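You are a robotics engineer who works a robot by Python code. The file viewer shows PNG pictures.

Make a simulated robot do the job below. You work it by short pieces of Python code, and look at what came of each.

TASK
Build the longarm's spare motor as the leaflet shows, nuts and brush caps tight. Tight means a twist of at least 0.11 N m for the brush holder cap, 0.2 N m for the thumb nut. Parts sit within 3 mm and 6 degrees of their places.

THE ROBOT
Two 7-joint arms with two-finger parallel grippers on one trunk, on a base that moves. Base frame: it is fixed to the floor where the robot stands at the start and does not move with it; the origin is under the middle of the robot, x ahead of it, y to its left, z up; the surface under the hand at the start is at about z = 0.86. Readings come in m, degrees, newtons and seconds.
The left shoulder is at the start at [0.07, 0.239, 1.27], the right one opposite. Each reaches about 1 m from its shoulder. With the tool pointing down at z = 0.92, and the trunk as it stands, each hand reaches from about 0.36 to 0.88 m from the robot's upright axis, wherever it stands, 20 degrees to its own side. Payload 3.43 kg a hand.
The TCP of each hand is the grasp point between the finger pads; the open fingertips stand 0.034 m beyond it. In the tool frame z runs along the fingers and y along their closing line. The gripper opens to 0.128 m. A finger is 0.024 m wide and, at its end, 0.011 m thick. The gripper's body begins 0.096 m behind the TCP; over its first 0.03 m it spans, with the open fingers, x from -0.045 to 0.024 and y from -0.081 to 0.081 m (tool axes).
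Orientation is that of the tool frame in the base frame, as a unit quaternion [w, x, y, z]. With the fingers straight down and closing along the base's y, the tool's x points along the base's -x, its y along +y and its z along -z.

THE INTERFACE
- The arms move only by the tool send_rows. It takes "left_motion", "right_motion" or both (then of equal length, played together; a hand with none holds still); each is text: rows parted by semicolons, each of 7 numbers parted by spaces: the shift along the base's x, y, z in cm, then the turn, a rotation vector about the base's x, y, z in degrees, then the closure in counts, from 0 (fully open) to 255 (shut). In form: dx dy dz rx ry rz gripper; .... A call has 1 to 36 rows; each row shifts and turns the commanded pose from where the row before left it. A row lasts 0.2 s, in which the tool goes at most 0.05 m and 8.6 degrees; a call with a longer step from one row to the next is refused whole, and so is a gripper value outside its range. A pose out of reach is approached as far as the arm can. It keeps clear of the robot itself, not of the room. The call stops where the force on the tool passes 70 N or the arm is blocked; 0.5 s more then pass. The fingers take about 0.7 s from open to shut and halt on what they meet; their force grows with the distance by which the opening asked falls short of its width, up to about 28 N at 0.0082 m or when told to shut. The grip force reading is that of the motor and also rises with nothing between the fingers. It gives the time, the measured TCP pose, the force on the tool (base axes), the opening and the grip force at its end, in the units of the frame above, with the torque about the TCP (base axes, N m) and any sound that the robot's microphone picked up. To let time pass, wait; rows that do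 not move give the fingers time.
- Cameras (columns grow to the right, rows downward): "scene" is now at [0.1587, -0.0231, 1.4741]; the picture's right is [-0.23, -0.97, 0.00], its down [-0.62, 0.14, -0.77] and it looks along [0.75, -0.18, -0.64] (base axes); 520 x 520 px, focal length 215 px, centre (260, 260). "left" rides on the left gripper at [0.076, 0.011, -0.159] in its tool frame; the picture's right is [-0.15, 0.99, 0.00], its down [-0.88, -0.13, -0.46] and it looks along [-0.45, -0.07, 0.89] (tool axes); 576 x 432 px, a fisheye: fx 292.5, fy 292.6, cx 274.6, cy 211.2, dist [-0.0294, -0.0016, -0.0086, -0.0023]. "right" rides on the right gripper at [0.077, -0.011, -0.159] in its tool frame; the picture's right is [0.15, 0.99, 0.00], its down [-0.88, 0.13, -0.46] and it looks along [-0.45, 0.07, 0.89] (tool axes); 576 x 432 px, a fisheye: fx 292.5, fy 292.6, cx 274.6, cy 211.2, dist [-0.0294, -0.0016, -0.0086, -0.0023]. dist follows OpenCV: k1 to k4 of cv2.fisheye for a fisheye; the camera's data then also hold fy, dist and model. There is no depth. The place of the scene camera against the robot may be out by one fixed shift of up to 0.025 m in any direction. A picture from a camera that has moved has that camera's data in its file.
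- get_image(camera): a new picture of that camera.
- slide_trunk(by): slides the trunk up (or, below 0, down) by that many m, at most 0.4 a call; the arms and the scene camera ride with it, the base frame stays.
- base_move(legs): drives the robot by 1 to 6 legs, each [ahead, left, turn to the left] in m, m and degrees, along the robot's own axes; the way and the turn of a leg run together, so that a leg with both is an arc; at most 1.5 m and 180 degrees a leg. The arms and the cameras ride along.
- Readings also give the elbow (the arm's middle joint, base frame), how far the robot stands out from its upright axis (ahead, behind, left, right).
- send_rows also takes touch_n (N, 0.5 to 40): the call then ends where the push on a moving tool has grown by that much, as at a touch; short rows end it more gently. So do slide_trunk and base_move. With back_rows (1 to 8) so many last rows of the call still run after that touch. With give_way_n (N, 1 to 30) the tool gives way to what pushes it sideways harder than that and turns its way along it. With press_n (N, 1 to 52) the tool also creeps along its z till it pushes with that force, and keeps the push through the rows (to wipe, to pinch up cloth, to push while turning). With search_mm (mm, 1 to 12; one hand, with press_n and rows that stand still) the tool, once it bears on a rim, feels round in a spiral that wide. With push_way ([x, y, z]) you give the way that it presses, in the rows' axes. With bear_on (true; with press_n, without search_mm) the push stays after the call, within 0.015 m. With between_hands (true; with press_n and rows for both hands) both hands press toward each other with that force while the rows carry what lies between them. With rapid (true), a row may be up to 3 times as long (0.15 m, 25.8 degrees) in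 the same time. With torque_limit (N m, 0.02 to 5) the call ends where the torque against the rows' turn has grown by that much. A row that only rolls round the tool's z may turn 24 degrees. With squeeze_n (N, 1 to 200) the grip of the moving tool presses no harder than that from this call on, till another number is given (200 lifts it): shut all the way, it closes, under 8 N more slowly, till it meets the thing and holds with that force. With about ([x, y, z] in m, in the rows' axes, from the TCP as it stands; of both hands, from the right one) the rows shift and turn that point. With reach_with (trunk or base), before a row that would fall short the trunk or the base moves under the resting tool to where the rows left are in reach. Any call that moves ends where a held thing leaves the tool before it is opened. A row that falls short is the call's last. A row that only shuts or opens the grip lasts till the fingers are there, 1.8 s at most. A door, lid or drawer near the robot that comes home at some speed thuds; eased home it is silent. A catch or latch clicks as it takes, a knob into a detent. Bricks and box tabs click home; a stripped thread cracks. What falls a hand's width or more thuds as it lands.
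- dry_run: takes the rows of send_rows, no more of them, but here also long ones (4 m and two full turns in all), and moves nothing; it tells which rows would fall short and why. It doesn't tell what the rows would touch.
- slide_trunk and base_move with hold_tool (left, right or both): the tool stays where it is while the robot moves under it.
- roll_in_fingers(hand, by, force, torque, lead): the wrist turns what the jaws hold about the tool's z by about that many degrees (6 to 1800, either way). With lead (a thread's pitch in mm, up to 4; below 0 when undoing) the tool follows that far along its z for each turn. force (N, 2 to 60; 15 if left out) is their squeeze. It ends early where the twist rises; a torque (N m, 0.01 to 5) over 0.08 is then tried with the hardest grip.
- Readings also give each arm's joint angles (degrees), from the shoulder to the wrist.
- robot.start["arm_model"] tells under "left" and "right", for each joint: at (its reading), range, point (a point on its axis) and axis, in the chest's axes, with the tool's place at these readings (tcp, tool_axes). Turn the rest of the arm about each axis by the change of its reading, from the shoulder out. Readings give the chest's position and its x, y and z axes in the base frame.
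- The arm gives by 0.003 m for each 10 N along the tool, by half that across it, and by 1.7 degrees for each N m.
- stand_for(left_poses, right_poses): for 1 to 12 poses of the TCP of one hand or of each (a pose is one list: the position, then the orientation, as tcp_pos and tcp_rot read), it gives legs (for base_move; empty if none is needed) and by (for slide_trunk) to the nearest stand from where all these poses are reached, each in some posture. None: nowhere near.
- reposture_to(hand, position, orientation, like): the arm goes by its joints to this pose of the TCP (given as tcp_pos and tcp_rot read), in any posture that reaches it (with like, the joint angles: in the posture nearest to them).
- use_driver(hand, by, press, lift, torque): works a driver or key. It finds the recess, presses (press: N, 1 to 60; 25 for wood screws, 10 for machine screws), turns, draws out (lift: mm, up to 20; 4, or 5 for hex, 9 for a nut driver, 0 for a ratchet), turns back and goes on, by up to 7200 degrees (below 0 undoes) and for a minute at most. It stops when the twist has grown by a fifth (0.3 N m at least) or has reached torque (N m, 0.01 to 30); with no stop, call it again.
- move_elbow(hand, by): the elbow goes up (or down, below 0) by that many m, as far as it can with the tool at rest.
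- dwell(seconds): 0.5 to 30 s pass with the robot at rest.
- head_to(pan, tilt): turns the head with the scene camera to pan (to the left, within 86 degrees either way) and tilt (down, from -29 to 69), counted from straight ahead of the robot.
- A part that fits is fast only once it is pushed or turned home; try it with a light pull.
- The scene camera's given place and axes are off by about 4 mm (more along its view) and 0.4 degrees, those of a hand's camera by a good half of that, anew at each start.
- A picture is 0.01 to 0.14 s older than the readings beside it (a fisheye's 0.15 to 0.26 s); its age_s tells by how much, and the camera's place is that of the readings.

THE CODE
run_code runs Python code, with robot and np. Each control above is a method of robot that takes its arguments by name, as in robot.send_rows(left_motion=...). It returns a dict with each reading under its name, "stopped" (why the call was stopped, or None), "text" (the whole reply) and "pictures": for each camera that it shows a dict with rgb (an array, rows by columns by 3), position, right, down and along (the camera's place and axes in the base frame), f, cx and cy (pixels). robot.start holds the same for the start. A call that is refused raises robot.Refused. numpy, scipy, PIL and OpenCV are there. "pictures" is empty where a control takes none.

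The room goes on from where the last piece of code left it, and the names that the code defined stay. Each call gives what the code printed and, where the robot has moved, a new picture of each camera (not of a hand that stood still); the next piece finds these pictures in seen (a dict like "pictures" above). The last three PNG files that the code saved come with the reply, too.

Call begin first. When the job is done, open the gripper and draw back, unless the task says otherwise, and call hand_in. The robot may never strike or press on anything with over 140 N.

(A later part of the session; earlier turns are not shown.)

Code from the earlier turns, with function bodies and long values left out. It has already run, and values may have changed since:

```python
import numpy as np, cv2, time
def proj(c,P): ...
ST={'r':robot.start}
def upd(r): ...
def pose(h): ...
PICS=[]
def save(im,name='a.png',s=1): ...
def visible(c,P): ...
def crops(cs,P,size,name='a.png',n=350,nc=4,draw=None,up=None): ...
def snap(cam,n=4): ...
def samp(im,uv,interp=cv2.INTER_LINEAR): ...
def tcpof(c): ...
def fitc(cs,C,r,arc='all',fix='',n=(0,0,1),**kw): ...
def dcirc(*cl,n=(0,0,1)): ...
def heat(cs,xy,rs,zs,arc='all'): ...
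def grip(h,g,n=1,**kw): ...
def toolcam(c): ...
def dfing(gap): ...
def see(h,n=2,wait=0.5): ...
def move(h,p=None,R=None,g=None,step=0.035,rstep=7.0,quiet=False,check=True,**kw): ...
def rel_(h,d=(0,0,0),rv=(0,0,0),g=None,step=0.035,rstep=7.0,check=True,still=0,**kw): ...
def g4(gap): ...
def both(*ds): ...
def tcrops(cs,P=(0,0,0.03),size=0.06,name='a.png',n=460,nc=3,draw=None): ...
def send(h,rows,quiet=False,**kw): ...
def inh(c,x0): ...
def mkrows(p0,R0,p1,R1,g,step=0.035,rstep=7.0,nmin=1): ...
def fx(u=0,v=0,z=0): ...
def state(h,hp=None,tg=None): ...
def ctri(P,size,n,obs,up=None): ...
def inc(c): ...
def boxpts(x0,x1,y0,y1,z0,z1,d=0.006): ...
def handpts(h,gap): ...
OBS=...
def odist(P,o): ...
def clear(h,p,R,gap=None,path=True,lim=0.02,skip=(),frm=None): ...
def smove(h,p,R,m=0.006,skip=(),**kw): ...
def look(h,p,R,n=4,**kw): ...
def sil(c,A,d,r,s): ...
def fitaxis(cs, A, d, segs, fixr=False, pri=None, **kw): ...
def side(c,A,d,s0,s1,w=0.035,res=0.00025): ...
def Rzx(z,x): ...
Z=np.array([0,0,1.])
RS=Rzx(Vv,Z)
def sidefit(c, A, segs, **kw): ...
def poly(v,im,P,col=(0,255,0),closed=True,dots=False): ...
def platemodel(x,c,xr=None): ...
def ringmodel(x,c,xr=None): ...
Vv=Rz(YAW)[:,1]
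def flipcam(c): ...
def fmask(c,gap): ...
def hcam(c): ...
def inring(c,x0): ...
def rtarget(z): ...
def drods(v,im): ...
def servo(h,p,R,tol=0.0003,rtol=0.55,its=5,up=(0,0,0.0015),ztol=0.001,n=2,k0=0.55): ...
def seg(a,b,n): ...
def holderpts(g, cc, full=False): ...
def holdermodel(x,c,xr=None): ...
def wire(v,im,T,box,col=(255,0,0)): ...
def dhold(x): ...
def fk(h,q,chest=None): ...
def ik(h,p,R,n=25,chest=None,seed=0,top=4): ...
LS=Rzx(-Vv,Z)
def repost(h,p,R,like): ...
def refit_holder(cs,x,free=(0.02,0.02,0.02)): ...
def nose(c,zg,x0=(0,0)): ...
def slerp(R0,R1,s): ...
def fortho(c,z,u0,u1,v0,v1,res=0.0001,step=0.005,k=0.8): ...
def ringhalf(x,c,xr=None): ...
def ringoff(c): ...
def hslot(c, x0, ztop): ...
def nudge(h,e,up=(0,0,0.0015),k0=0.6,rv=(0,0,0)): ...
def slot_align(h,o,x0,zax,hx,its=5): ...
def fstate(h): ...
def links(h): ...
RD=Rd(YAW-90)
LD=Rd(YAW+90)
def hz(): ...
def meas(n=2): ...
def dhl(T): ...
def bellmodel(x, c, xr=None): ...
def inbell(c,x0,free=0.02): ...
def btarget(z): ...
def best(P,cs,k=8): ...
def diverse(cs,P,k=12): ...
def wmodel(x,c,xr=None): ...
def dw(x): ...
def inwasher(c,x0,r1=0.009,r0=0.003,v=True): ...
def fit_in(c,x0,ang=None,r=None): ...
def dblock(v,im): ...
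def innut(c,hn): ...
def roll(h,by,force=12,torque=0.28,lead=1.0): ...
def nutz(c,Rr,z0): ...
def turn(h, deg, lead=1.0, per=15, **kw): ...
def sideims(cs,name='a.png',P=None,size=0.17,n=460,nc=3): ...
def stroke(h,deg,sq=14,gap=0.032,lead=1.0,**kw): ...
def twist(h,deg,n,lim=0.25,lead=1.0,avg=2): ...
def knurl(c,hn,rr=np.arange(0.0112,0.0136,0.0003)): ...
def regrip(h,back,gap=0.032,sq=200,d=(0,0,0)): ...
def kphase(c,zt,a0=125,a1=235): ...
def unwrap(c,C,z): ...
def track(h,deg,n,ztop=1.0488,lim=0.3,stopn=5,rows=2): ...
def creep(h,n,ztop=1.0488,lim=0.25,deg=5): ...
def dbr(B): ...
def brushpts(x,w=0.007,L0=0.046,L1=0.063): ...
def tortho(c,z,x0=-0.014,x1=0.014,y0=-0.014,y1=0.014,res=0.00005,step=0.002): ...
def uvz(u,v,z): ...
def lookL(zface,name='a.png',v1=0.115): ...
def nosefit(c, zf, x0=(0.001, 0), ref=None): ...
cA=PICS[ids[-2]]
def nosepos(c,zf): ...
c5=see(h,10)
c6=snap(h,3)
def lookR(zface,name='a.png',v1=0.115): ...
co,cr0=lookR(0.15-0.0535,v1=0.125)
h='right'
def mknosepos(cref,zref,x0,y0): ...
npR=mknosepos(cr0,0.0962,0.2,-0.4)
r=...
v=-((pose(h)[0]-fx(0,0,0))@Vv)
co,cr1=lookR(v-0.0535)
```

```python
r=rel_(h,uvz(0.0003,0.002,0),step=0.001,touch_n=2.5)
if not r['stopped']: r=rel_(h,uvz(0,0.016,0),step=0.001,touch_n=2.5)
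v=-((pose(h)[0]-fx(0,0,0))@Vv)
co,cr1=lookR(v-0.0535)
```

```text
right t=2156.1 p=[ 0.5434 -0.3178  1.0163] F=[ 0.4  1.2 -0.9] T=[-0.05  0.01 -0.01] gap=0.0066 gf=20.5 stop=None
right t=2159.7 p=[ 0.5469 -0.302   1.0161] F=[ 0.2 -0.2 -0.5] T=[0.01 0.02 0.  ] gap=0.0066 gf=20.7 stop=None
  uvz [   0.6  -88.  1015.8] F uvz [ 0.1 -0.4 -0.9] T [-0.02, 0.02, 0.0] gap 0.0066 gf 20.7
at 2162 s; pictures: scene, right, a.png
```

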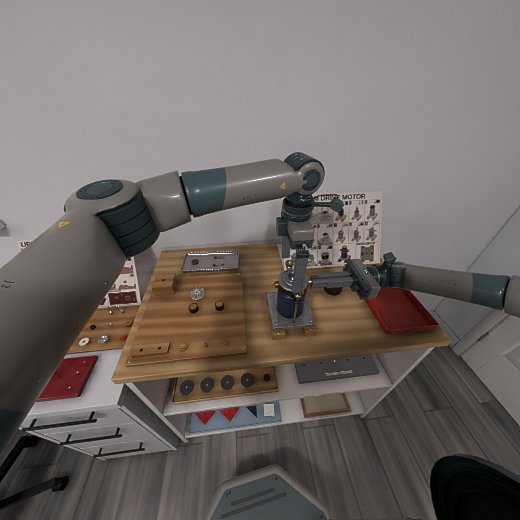

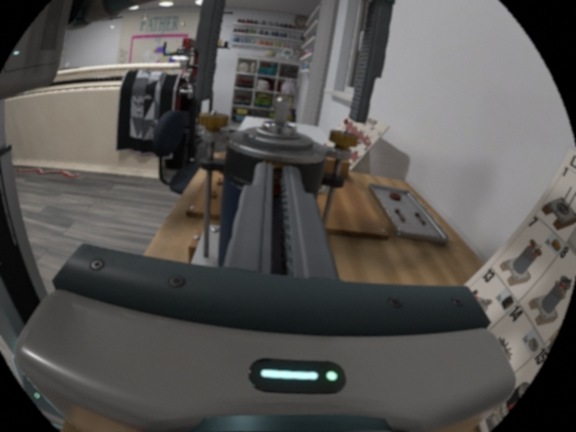

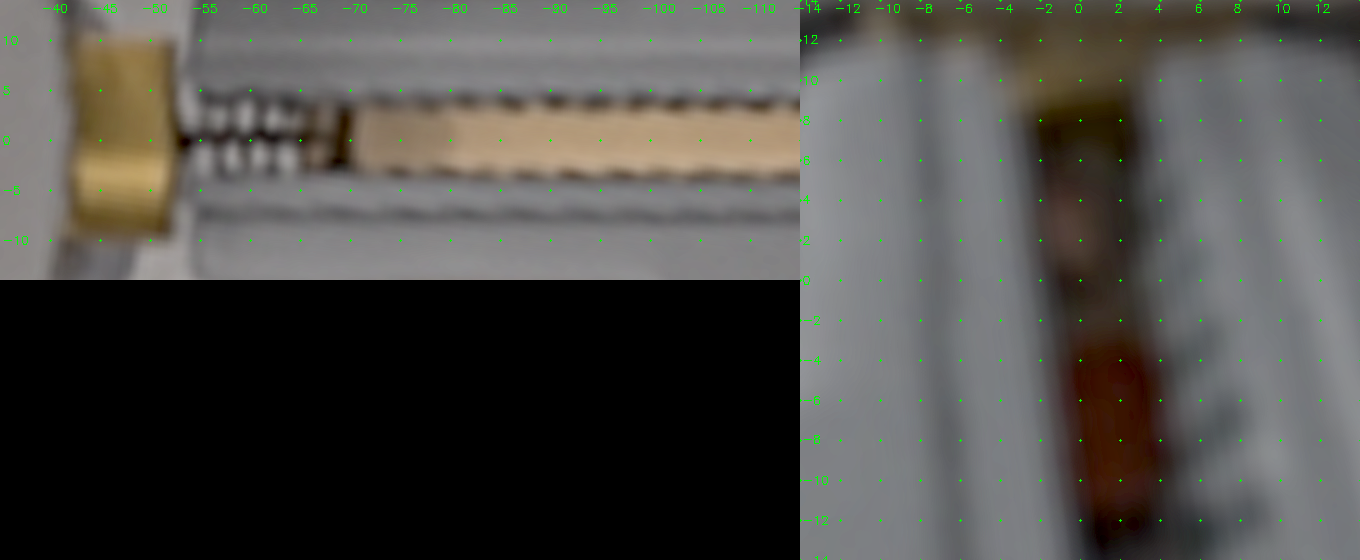

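```python
grip(h,g4(0.016),3)
rel_(h,uvz(0,-0.024,0),step=0.003)
grip(h,255,3,squeeze_n=10)
r=rel_(h,uvz(0,0.022,0),step=0.001,touch_n=2.5)
co,cr1=lookR(0.04,'b.png')
rel_(h,uvz(0,-0.03,0),step=0.004)
grip(h,g4(0.04),3)
co,cr1=lookR(0.069)
```

```text
right t=2162.5 p=[ 0.5465 -0.3016  1.0166] F=[ 0.  -0.4 -0.4] T=[ 0.02  0.02 -0.01] gap=0.0157 gf=0.1 stop=None
right t=2164.5 p=[ 0.5427 -0.3252  1.0166] F=[-0.5 -0.4  0.5] T=[-0.03 -0.01 -0.01] gap=0.0157 gf=0.0 stop=None
right t=2165.9 p=[ 0.5428 -0.325   1.0166] F=[-0.3 -0.2 -0.7] T=[ 0.01 -0.06  0.  ] gap=0.0000 gf=21.6 stop=None
right t=2170.7 p=[ 0.5459 -0.3077  1.0157] F=[-1.  -0.7  0.4] T=[ 0.02 -0.04 -0.01] gap=0.0000 gf=22.2 stop=stopped in row 22 (right hand): the force on the tool changed by as much as was asked; the commanded p
  uvz [   0.6  -93.5 1015.8] F uvz [ 0.3 -0.5  0.2] T [0.0, 0.03, 0.03] gap 0.0 gf 22.4
right t=2174.6 p=[ 0.5401 -0.3361  1.0168] F=[ 0.7 -0.2  0. ] T=[ 0.02  0.01 -0.01] gap=0.0000 gf=21.9 stop=None
right t=2175.6 p=[ 0.5406 -0.3362  1.0164] F=[-0.9  0.8 -0.2] T=[ 0.02 -0.03  0.  ] gap=0.0398 gf=0.1 stop=None
  uvz [  -1.6 -122.8 1016.4] F uvz [-0.1  0.1  0.1] T [0.0, 0.0, 0.03] gap 0.0398 gf 0.1
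at 2177 s; pictures: scene, right, b.png, a.png
```

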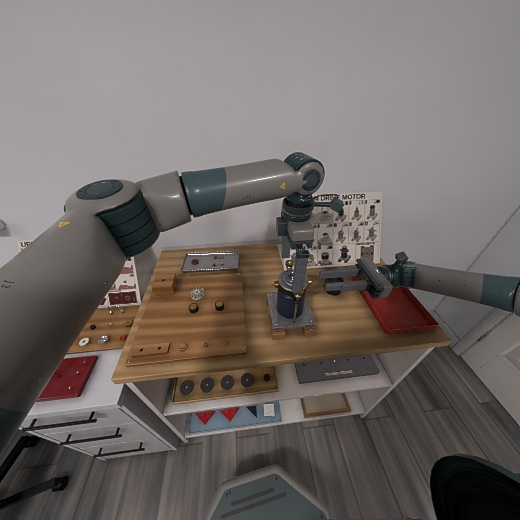

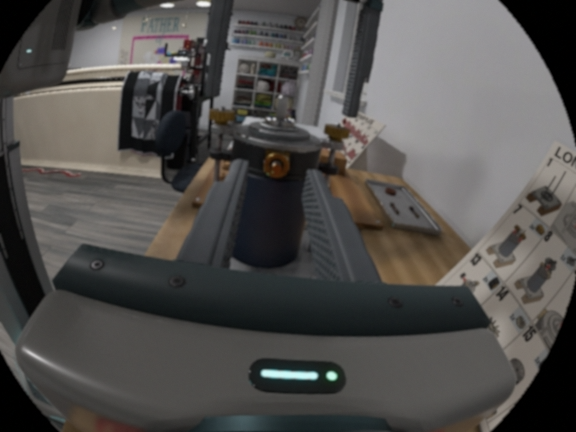

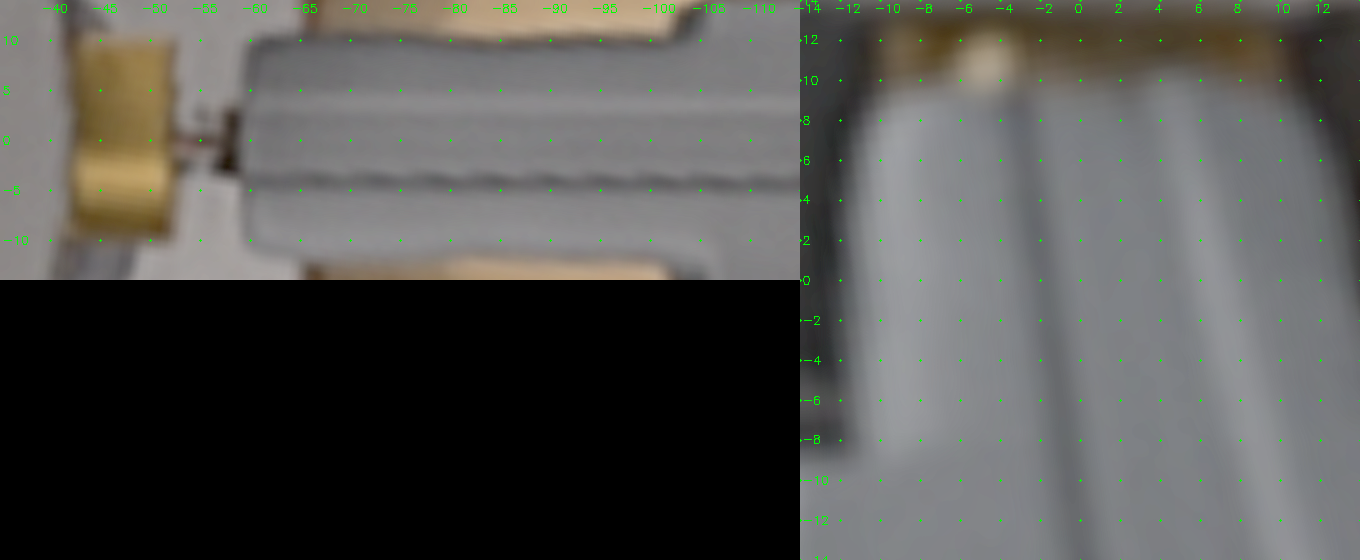

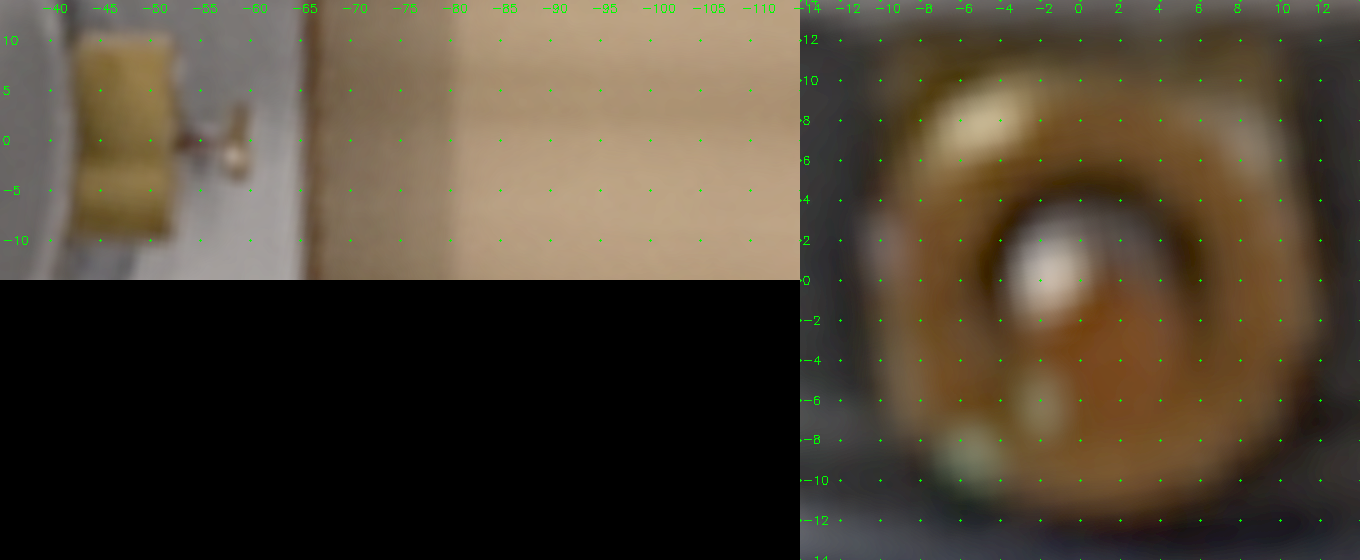

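```python
al=[c for c in (PICS if isinstance(PICS,list) else PICS.values()) if c.get('nloc',0)>25]
def visible2(c,P):
    d=np.array(P)-c['position']; return visible(c,P) and d@c['along']>0.5*np.linalg.norm(d)
CP_=[]
for k,P in enumerate((np.array([0.645,0.096,0.885]),np.array([0.636,0.010,0.885]))):
    o=[c for c in al if visible2(c,P) and np.linalg.norm(c['position']-P)<0.33]
    dv=diverse(o,P,12); CP_.append(dv)
    crops(dv,P,0.05,'ab'[k]+'.png',up=Z)
```

```text
at 2177 s; pictures: a.png, b.png
```

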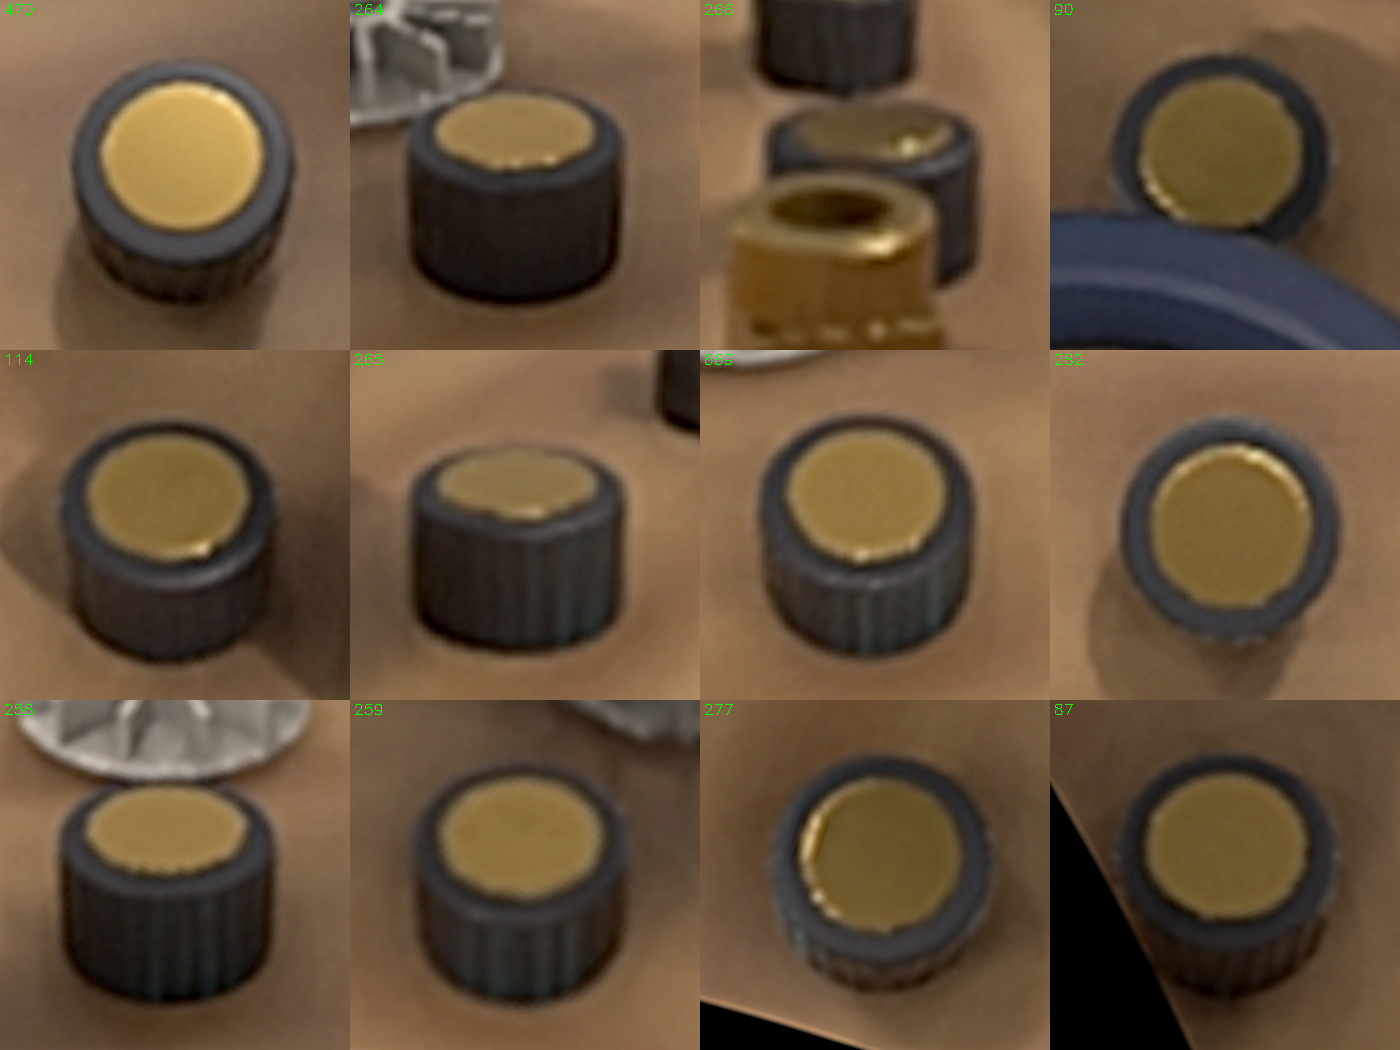

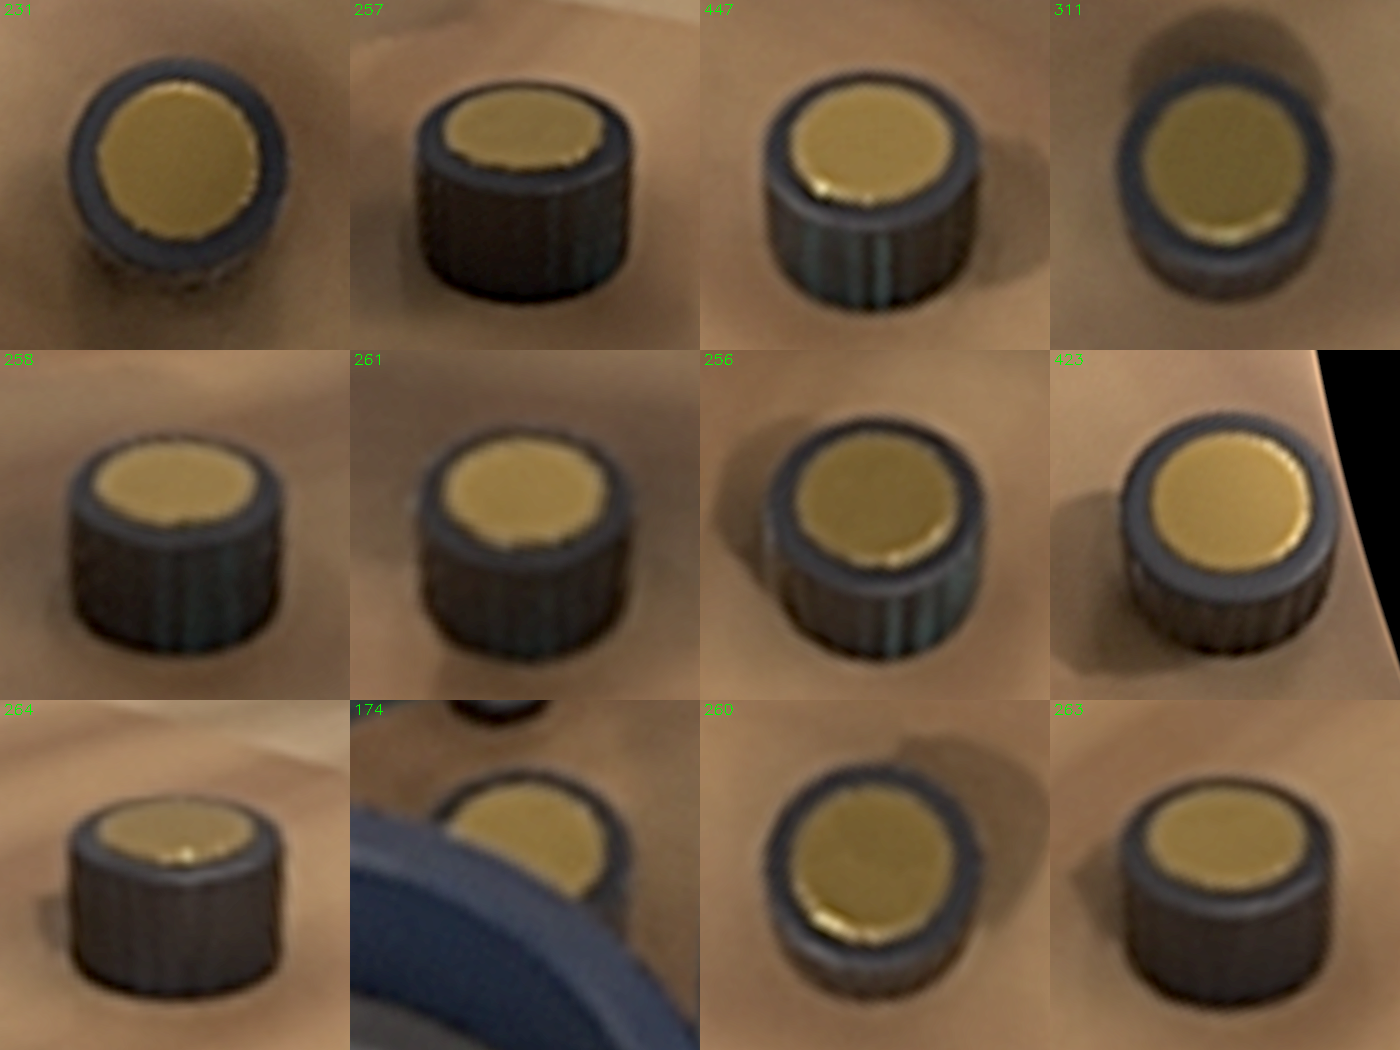

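```python
K=[]
for k,(P,bad) in enumerate((([0.6443,0.0953,0.8915],(266,90)),([0.636,0.010,0.8915],(174,)))):
    dv=[c for c in CP_[k] if c['idx'] not in bad]
    x=fitc(dv,np.array(P),0.011,srs=(3,2.5,2,1.5,1.2)); K.append(x)
    heat(dv,x[:2],np.arange(0.009,0.018,0.00025),np.arange(0.868,0.896,0.0005),'near')
    heat(dv,x[:2],np.arange(0.009,0.018,0.00025),np.arange(0.868,0.896,0.0005),'far')
    crops(dv[:8],x[:3]-[0,0,0.008],0.045,'ab'[k]+'.png',up=Z,draw=dcirc(x,np.r_[x[:2],0.890,0.015],np.r_[x[:2],0.872,0.015]))
```

```text
fit [645.67  96.95 892.37  11.17] n 670 / 720 med 0.19
[(10.8, 892.0, 1.22), (15.5, 873.0, 1.09), (9.0, 887.0, 0.5), (15.8, 891.0, 0.36)]
[(11.3, 892.0, 1.14), (15.3, 891.5, 0.62)]
fit [635.41  10.3  892.27  11.23] n 724 / 792 med 0.21
[(15.5, 873.5, 1.27), (11.3, 892.5, 1.15), (15.8, 891.0, 0.36)]
[(11.3, 892.0, 0.92), (15.0, 892.0, 0.87), (16.5, 877.0, 0.24)]
at 2177 s; pictures: a.png, b.png
```

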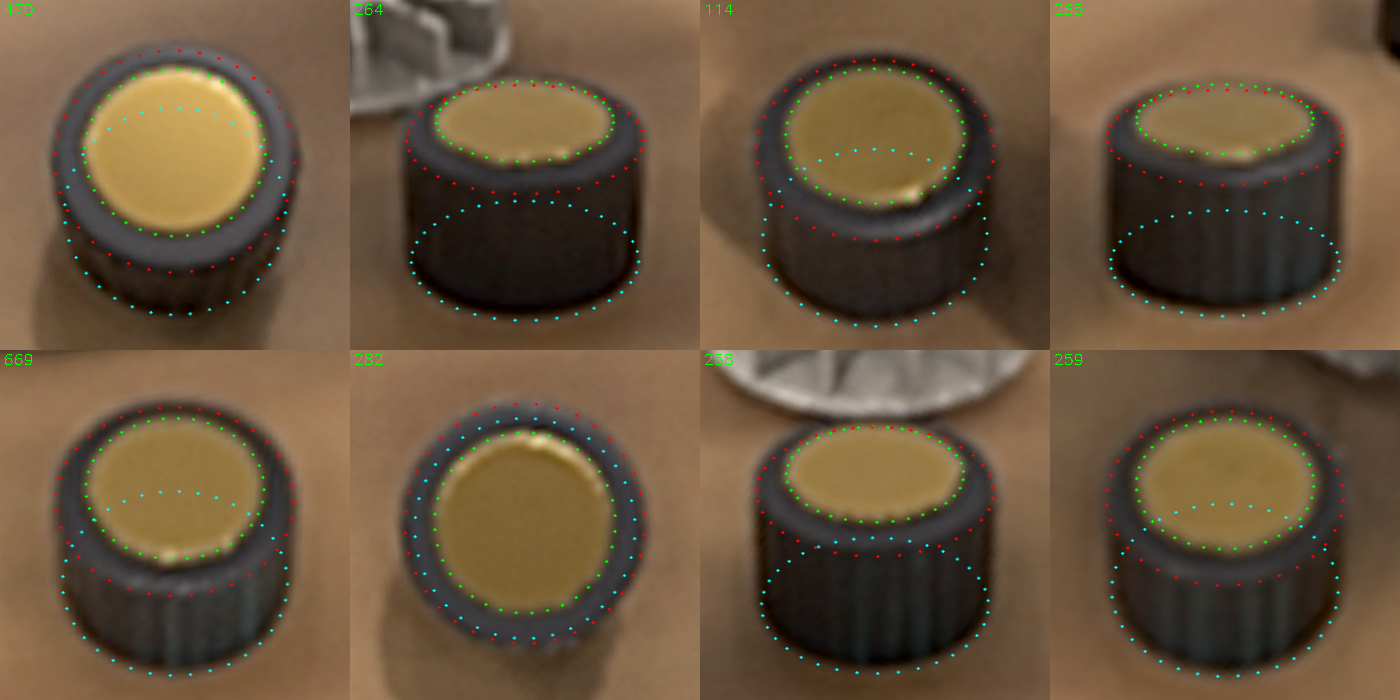

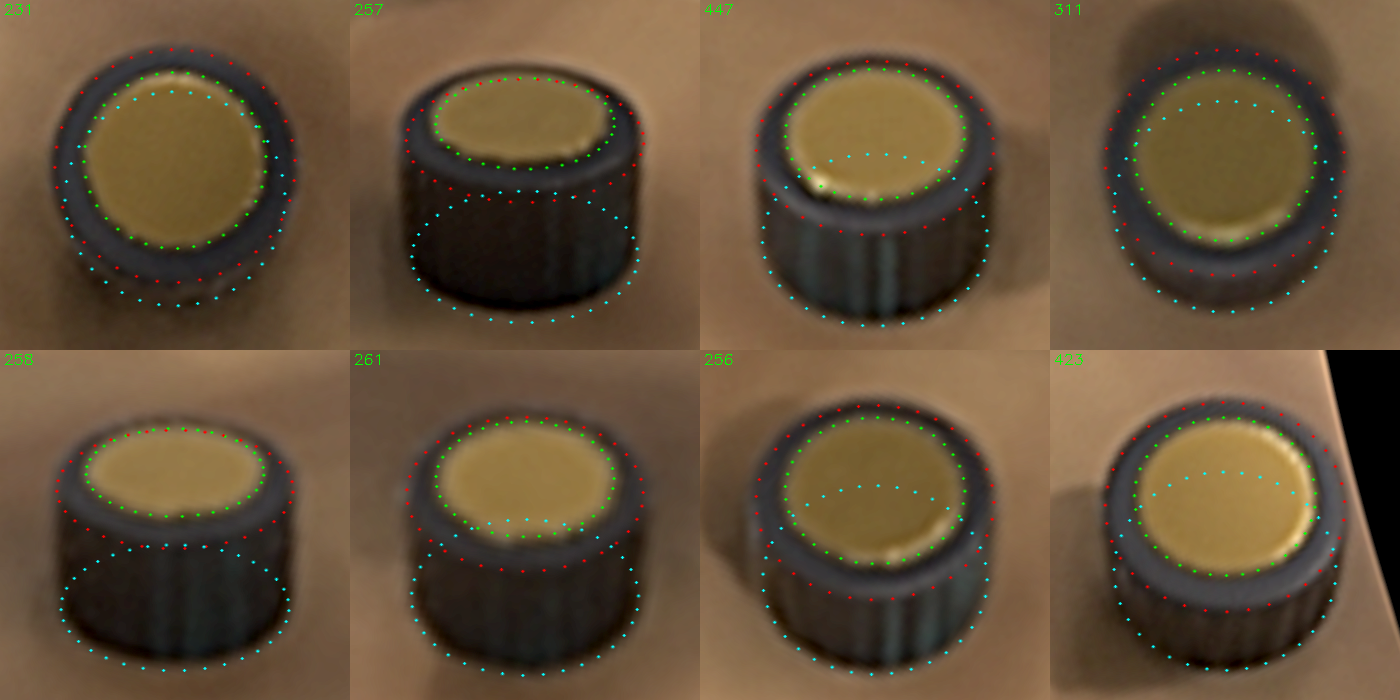

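```python
K1=np.array([0.6457,0.0970,0.8922]); K2=np.array([0.6354,0.0103,0.8922])
OBS['cap1']=('c',K1[:2].copy(),0.0157,0.87,0.893); OBS['cap2']=('c',K2[:2].copy(),0.0157,0.87,0.893)
OBS['brR']=('c',fx(0.0,-0.056,0)[:2],0.005,1.01,1.02)
h='left'
smove(h,fx(0,0.012,1.14),LD,step=0.015)
smove(h,np.array([0.62,0.03,1.10]),LD,g=g4(0.042))
smove(h,np.array([K1[0],K1[1],0.97]),LD)
c0=see(h,3)
smove(h,np.array([K1[0],K1[1],0.936]),LD,step=0.012,m=0.003)
c=servo(h,np.array([K1[0],K1[1],0.933]),LD,tol=0.0004,rtol=0.4,its=4,k0=0.45)
x=fitc([c0,c],K1,0.0112,fix='z',usemask=False)
r=move(h,np.array([K1[0],K1[1],0.910]),LD,step=0.002,touch_n=3)
c1=see(h,3); p,R=tcpof(c1); print(p); a=fit_in(c1,np.r_[R.T@(K1-p),0.0112])
tcrops([c,c1],size=0.06,n=600,draw=both(dfing(ST['r']['left_finger_gap']),dcirc(a)))
```

```text
left t=2179.1 p=[ 0.559  -0.2035  1.1397] F=[0.2 0.7 0.4] T=[ 0.    0.   -0.01] gap=0.1274 gf=0.1 stop=None
left t=2181.5 p=[0.6187 0.0316 1.0994] F=[ 0.3 -0.6  0.1] T=[0.03 0.01 0.01] gap=0.0935 gf=0.0 stop=None
left t=2183.9 p=[0.6475 0.0964 0.9704] F=[0.3 0.7 0.2] T=[-0.01  0.02  0.02] gap=0.0559 gf=0.0 stop=None
left t=2185.7 p=[0.6462 0.0967 0.9366] F=[ 0.4 -0.9 -0.6] T=[ 0.01 -0.01 -0.03] gap=0.0424 gf=0.0 stop=None
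  servo 722 77 [-0.5   0.09 -3.57] [ 0.15 -0.3  -0.23]
  servo 723 69 [-0.85  0.75 -0.35] [ 0.21 -0.29 -0.22]
  servo 724 67 [0.19 0.4  0.06] [ 0.16 -0.26 -0.31]
  servo 725 68 [-0.9   0.02  0.2 ] [ 0.18 -0.32 -0.28]
  servo 726 65 [ 0.14  0.26 -0.57] [ 0.23 -0.06  0.06]
fit [645.57  96.67 892.2   11.37] n 144 / 144 med 0.18
left t=2194.7 p=[0.6449 0.0965 0.9093] F=[-0.4 -0.4  0.3] T=[ 0.01 -0.04  0.01] gap=0.0424 gf=0.1 stop=None
[0.6453 0.0972 0.9093]
fit [ 0.32 -0.51 17.09 11.28] n 48 / 48 med 0.15
at 2195 s; pictures: scene, left, a.png
```

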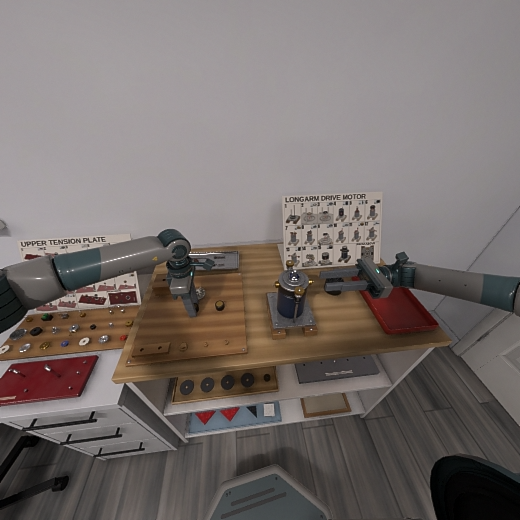

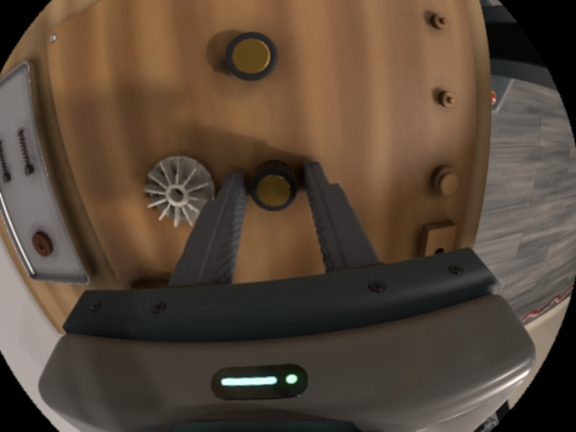

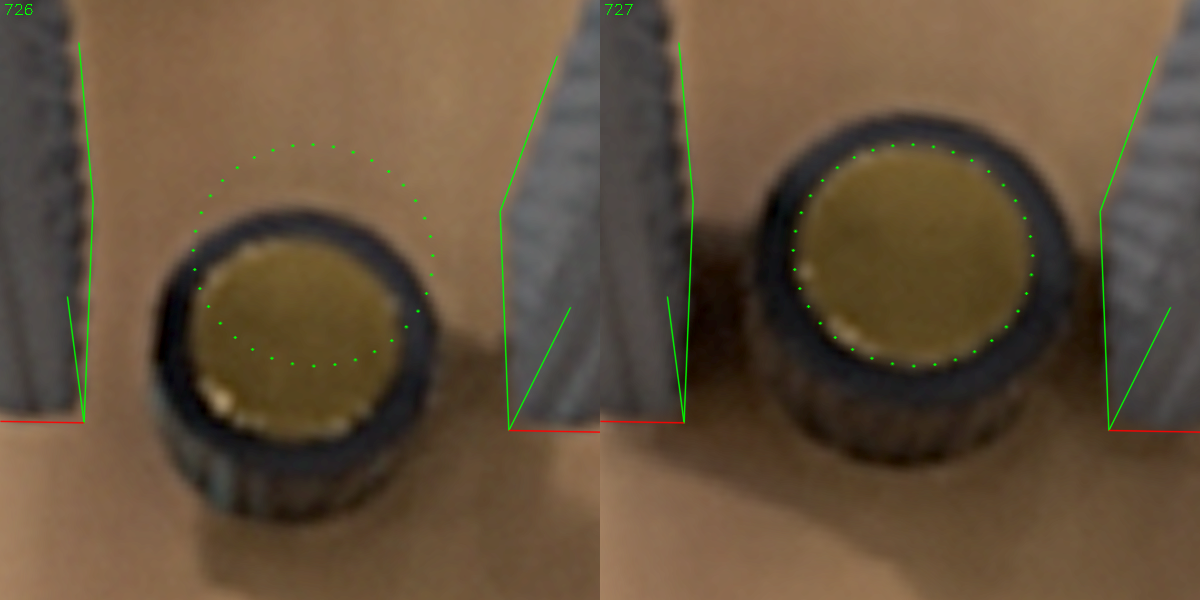

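```python
grip(h,255,2,squeeze_n=12)
c1=state(h); p,R=tcpof(c1); zt=p[2]-0.8922; hk=fit_in(c1,np.array([0,0,zt,0.0112]))
r=rel_(h,(0,0,0.006),step=0.002)
send(h,[[0,-0.3,0,0,0,0,255],[0,0.3,0.5,0,0,0,255],[0,0,-0.5,0,0,0,255]])
c2=state(h); hk=fit_in(c2,hk)
tcrops([c1,c2],size=0.06,n=600,draw=dcirc(hk,np.r_[hk[:2],hk[2]+0.02,0.0155]))
```

```text
left t=2196.6 p=[0.6458 0.096  0.909 ] F=[-0.6 -0.4 -0.6] T=[0.   0.01 0.  ] gap=0.0302 gf=10.5 stop=None
state 728 p=[645.47  96.73 908.87] rd=[645.8  96.3 909. ] F=[0.1 0.4 0.4] T=[0.02, -0.02, 0.01] gap=0.0302
fit [ 0.09  0.26 16.67 11.17] n 48 / 48 med 0.23
left t=2198.4 p=[0.6452 0.0973 0.9159] F=[ 0.6 -0.1  0.3] T=[ 0.   -0.01  0.  ] gap=0.0302 gf=10.7 stop=None
left t=2199.6 p=[0.6456 0.0972 0.915 ] F=[-0.2 -0.3 -0.1] T=[0.02 0.01 0.04] gap=0.0302 gf=10.8 stop=None
state 729 p=[645.76  96.84 915.08] rd=[645.6  97.2 914.8] F=[-0.2  0.  -0. ] T=[0.01, 0.0, 0.02] gap=0.0302
fit [ 0.09  0.28 16.67 11.14] n 48 / 48 med 0.16
at 2200 s; pictures: scene, left, a.png
```

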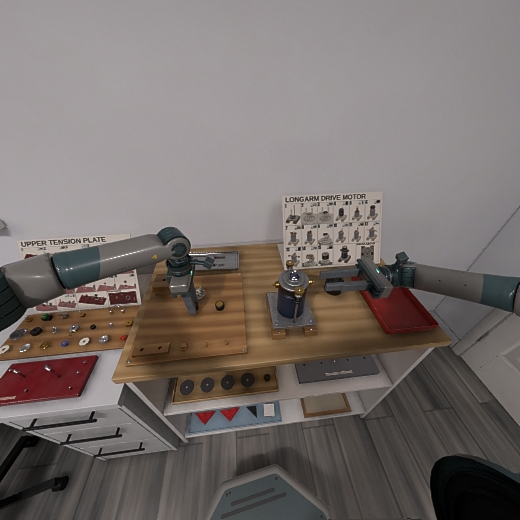

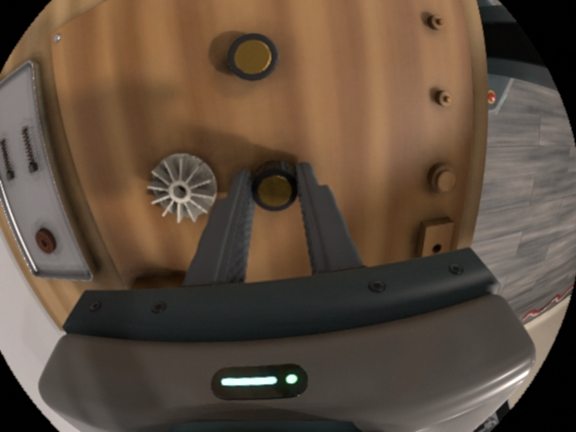

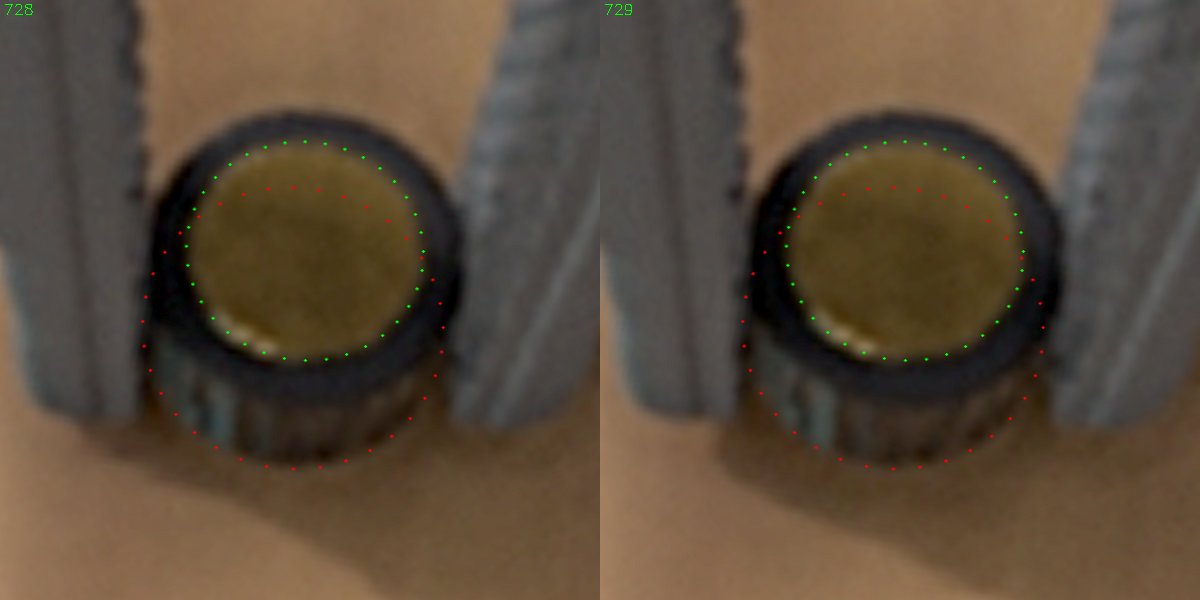

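```python
del OBS['cap1']
rel_(h,(0,0,0.05),step=0.01)
smove(h,fx(0,0.17,1.11),LD,step=0.016)
smove(h,fx(0,0.17,1.11),LS,step=0.012,rstep=5)
upd(robot.dwell(seconds=0.5)); cr=snap('right',6)
crops([cr],fx(0,0.17-0.0367,1.11),0.06,'b.png',n=500,up=Z)
smove(h,fx(0.0005,0.135,1.0155),LS,step=0.012)
smove('right',fx(0,-0.14,1.13),RS,g=0)
smove('right',fx(0,-0.10,1.135),RD)
smove('right',fx(0,-0.012,1.135),RD)
smove('right',fx(0,-0.012,1.095),RD,step=0.012)
def lookL(zface,name='a.png',v1=0.115,w=0.02):
    upd(robot.dwell(seconds=0.5)); co=see('right',4,0.5); cl=snap('left',4); fstate('left')
    a=fortho(co,1.015,-w-0.008,w+0.008,0.035,v1,res=0.0001); b=tortho(cl,zface,-w,w,-w,w,res=2*w/560,step=0.004)
    n=min(a.shape[0],b.shape[0]); save(np.hstack([a[:n],b[:n]]),name); return co,cl
co,cl=lookL(0.135-0.0535)
```

```text
left t=2201.8 p=[0.6453 0.0983 0.9664] F=[ 0.4  0.1 -1.3] T=[ 0.01 -0.03  0.  ] gap=0.0302 gf=11.1 stop=None
left t=2205.5 p=[ 0.5776 -0.047   1.11  ] F=[-0.4  0.   0. ] T=[-0.01  0.01 -0.01] gap=0.0302 gf=10.2 stop=None
left t=2210.0 p=[ 0.5789 -0.0467  1.1103] F=[-0.4  1.1 -0.8] T=[-0.02  0.04  0.02] gap=0.0302 gf=11.5 stop=None
left t=2213.1 p=[ 0.5743 -0.0804  1.0146] F=[-0.4  0.6  0.7] T=[ 0.04 -0.02  0.  ] gap=0.0302 gf=10.9 stop=None
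right t=2214.8 p=[ 0.5399 -0.3527  1.1298] F=[-0.8 -0.1 -0.6] T=[ 0.01 -0.02  0.  ] gap=0.1280 gf=0.0 stop=None
right t=2218.3 p=[ 0.5459 -0.3142  1.1358] F=[ 0.3 -0.2 -0.1] T=[-0.02  0.02  0.01] gap=0.1280 gf=0.1 stop=None
right t=2219.5 p=[ 0.5549 -0.2238  1.1339] F=[-0.4  0.1  0. ] T=[-0.01 -0.02  0.03] gap=0.1280 gf=0.0 stop=None
right t=2221.1 p=[ 0.5578 -0.2275  1.0952] F=[ 0.6 -0.6  0.3] T=[ 0.01 -0.02  0.01] gap=0.1280 gf=0.1 stop=None
  uvz [   0.3  135.5 1014.9] F uvz [-0.2  0.  -0. ] T [-0.02, -0.02, -0.05] gap 0.0302 gf 11.2
at 2223 s; pictures: scene, right, left, b.png, a.png
```

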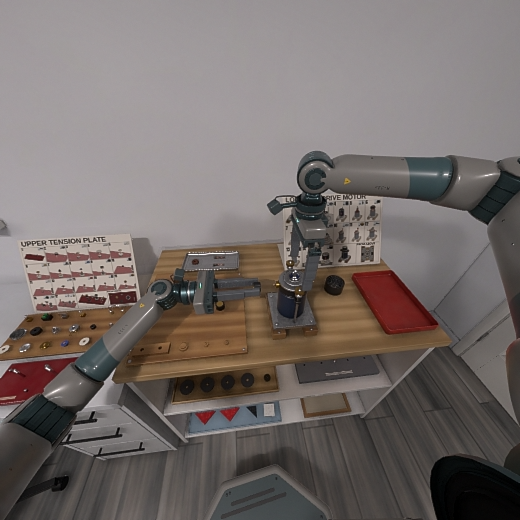

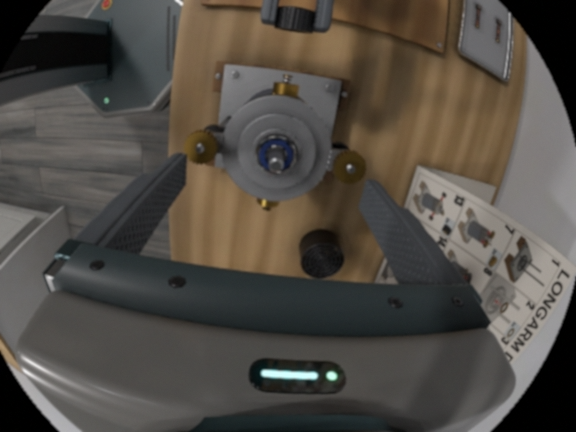

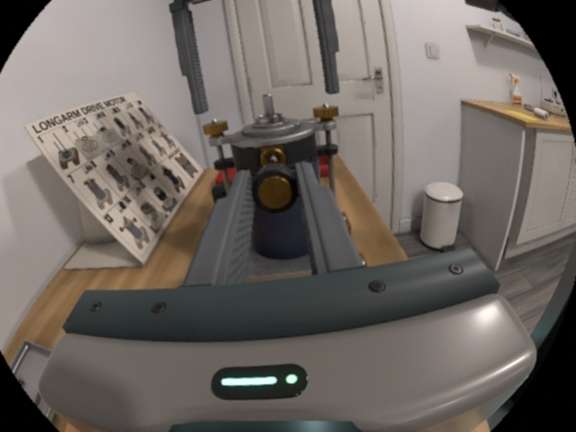

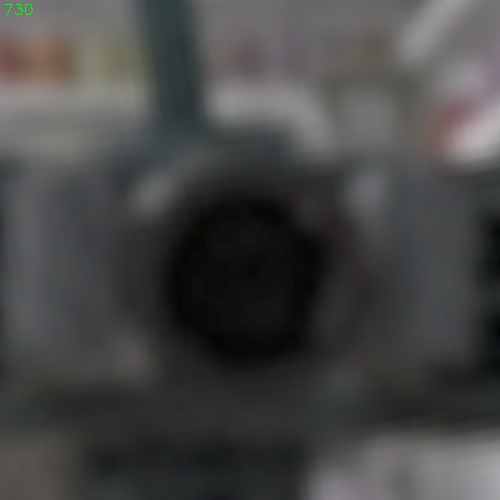

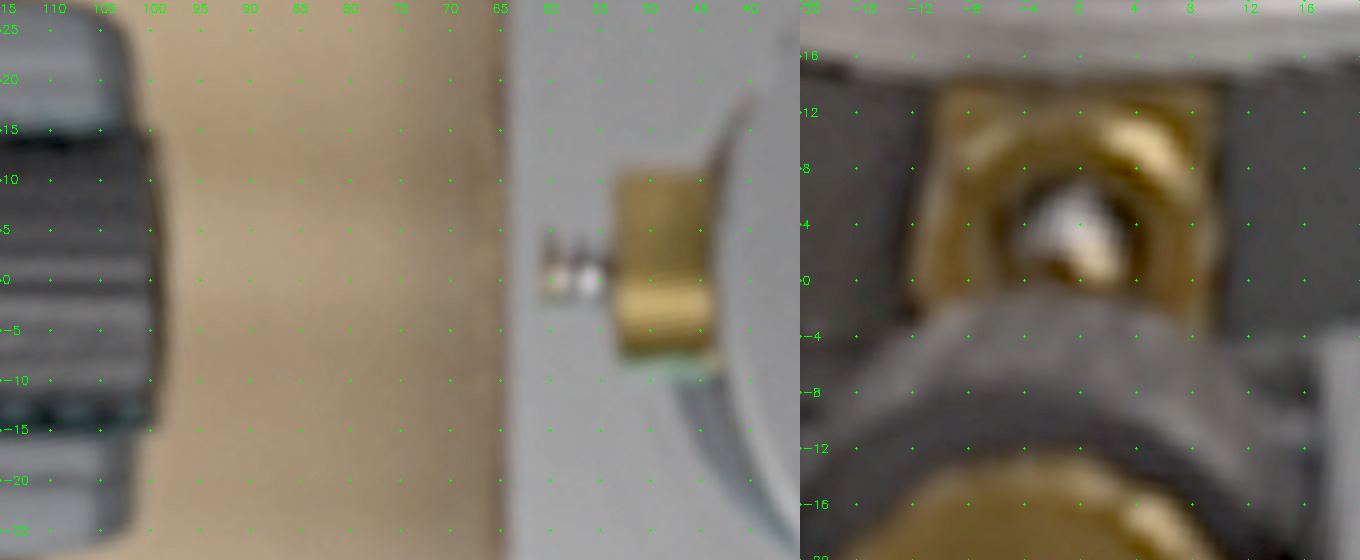

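```python
def patch(c,zf,x0,x1,y0,y1,res=0.0001):
    X,Y=np.meshgrid(np.arange(x1,x0,-res),np.arange(y0,y1,res),indexing='ij')
    return samp(c['rgb'],proj(toolcam(c),np.stack([X,Y,np.full_like(X,zf)],-1)),cv2.INTER_CUBIC).astype(np.float32)
def mkmark(cref,vref,x0,y0):
    # vref: distance of TCP from the motor axis; x0,y0: nose centre in tool mm at the reference
    boxes=[(0.0,0.030,0.058,-0.012,0.012),(0.0,0.022,0.040,0.040,0.074),(0.0,0.022,0.040,-0.074,-0.040),(0.043,0.0145,0.021,-0.014,0.014)]
    Ts=[patch(cref,vref-b[0],*b[1:]) for b in boxes]
    def f(c,v):
        o=[]
        for b,T in zip(boxes,Ts):
            I=patch(c,v-b[0],b[1]-0.005,b[2]+0.005,b[3]-0.005,b[4]+0.005); m=cv2.matchTemplate(cv2.GaussianBlur(I,(0,0),3),cv2.GaussianBlur(T,(0,0),3),cv2.TM_CCOEFF_NORMED); k=np.unravel_index(np.argmax(m),m.shape)
            o.append([x0-(k[0]-50)*0.1,y0+(k[1]-50)*0.1,m.max()])
        o=np.round(o,2); print('   shaft',o[0],'nut+',o[1],'nut-',o[2],'rim',o[3]); return o
    return f
def vof(h): return abs((pose(h)[0]-fx(0,0,0))@Vv)
npL=mknosepos(cA,0.0657,1.75,-1.0); print(npL(cl,0.1358-0.0535))
mkL=mkmark(cl,0.1358,*npL(cl,0.1358-0.0535)[:2])
rel_(h,uvz(0.0009,-0.030,0.0012),step=0.004,touch_n=3)
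rel_(h,uvz(0,-0.007,0),step=0.001,touch_n=2)
co,cl=lookL(vof(h)-0.044); mkL(cl,vof(h))
```

```text
[ 1.35 -1.    0.97]
left t=2224.9 p=[ 0.5721 -0.1084  1.0146] F=[ 0.8  0.1 -0.5] T=[ 0.01 -0.01  0.03] gap=0.0302 gf=10.9 stop=None
left t=2226.7 p=[ 0.5706 -0.1157  1.0171] F=[-0.4 -0.9 -0.5] T=[ 0.   -0.02  0.  ] gap=0.0302 gf=10.6 stop=None
  uvz [   1.    99.6 1017. ] F uvz [ 0.   0.  -0.1] T [-0.02, 0.01, 0.0] gap 0.0302 gf 10.7
   shaft [1.15 0.2  0.97] nut+ [0.95 0.4  0.97] nut- [0.95 0.2  0.97] rim [1.05 0.7  0.97]
at 2228 s; pictures: scene, left, a.png
```

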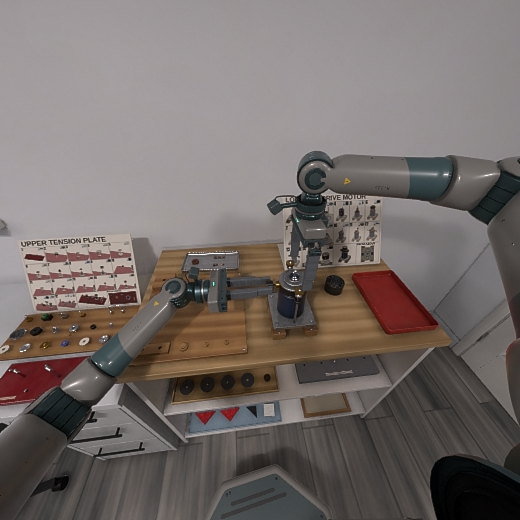

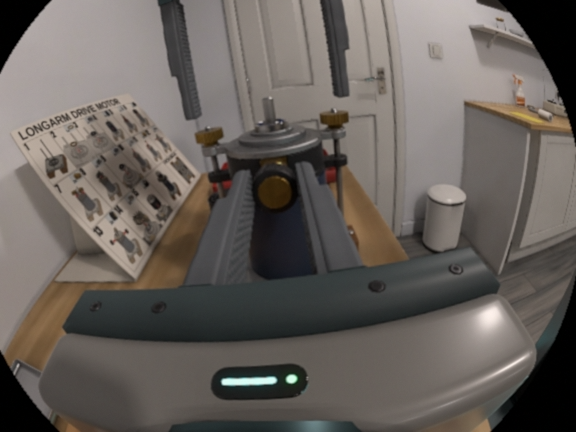

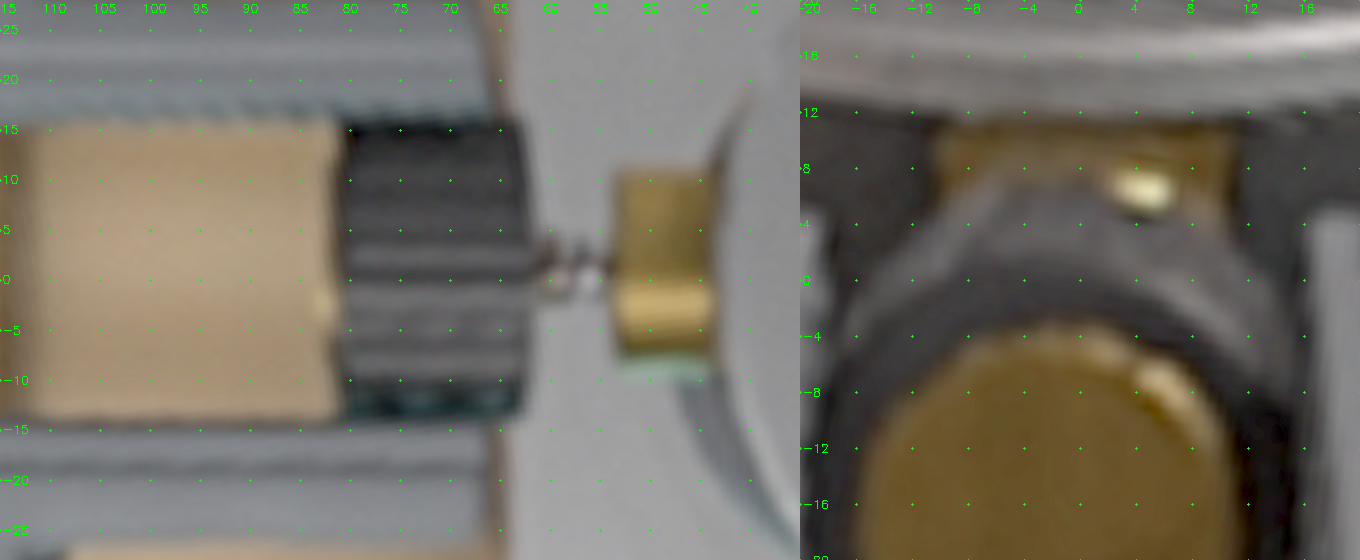

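```python
idl=[i for i in range(694,703) if PICS[i]['cam']=='left']; print(idl)
cz=PICS[idl[-1]]; print(npL(cz,0.0665))
a=fit_in(cz,np.array([0,0.0005,0.0665,0.0105])); 
tcrops([cz],P=(0,0,0.0665),size=0.035,n=500,draw=dcirc(a,np.r_[a[:3],0.0058]))
mkL(cz,0.120)
```

```text
[695, 697, 699, 701]
[1.15 0.9  0.96]
fit [ 1.14  0.84 66.5  11.02] n 48 / 48 med 0.15
   shaft [1.55 0.6  0.97] nut+ [2.05 0.7  0.98] nut- [1.15 0.6  0.98] rim [ 1.35 -0.2   0.98]
at 2228 s; pictures: a.png
```

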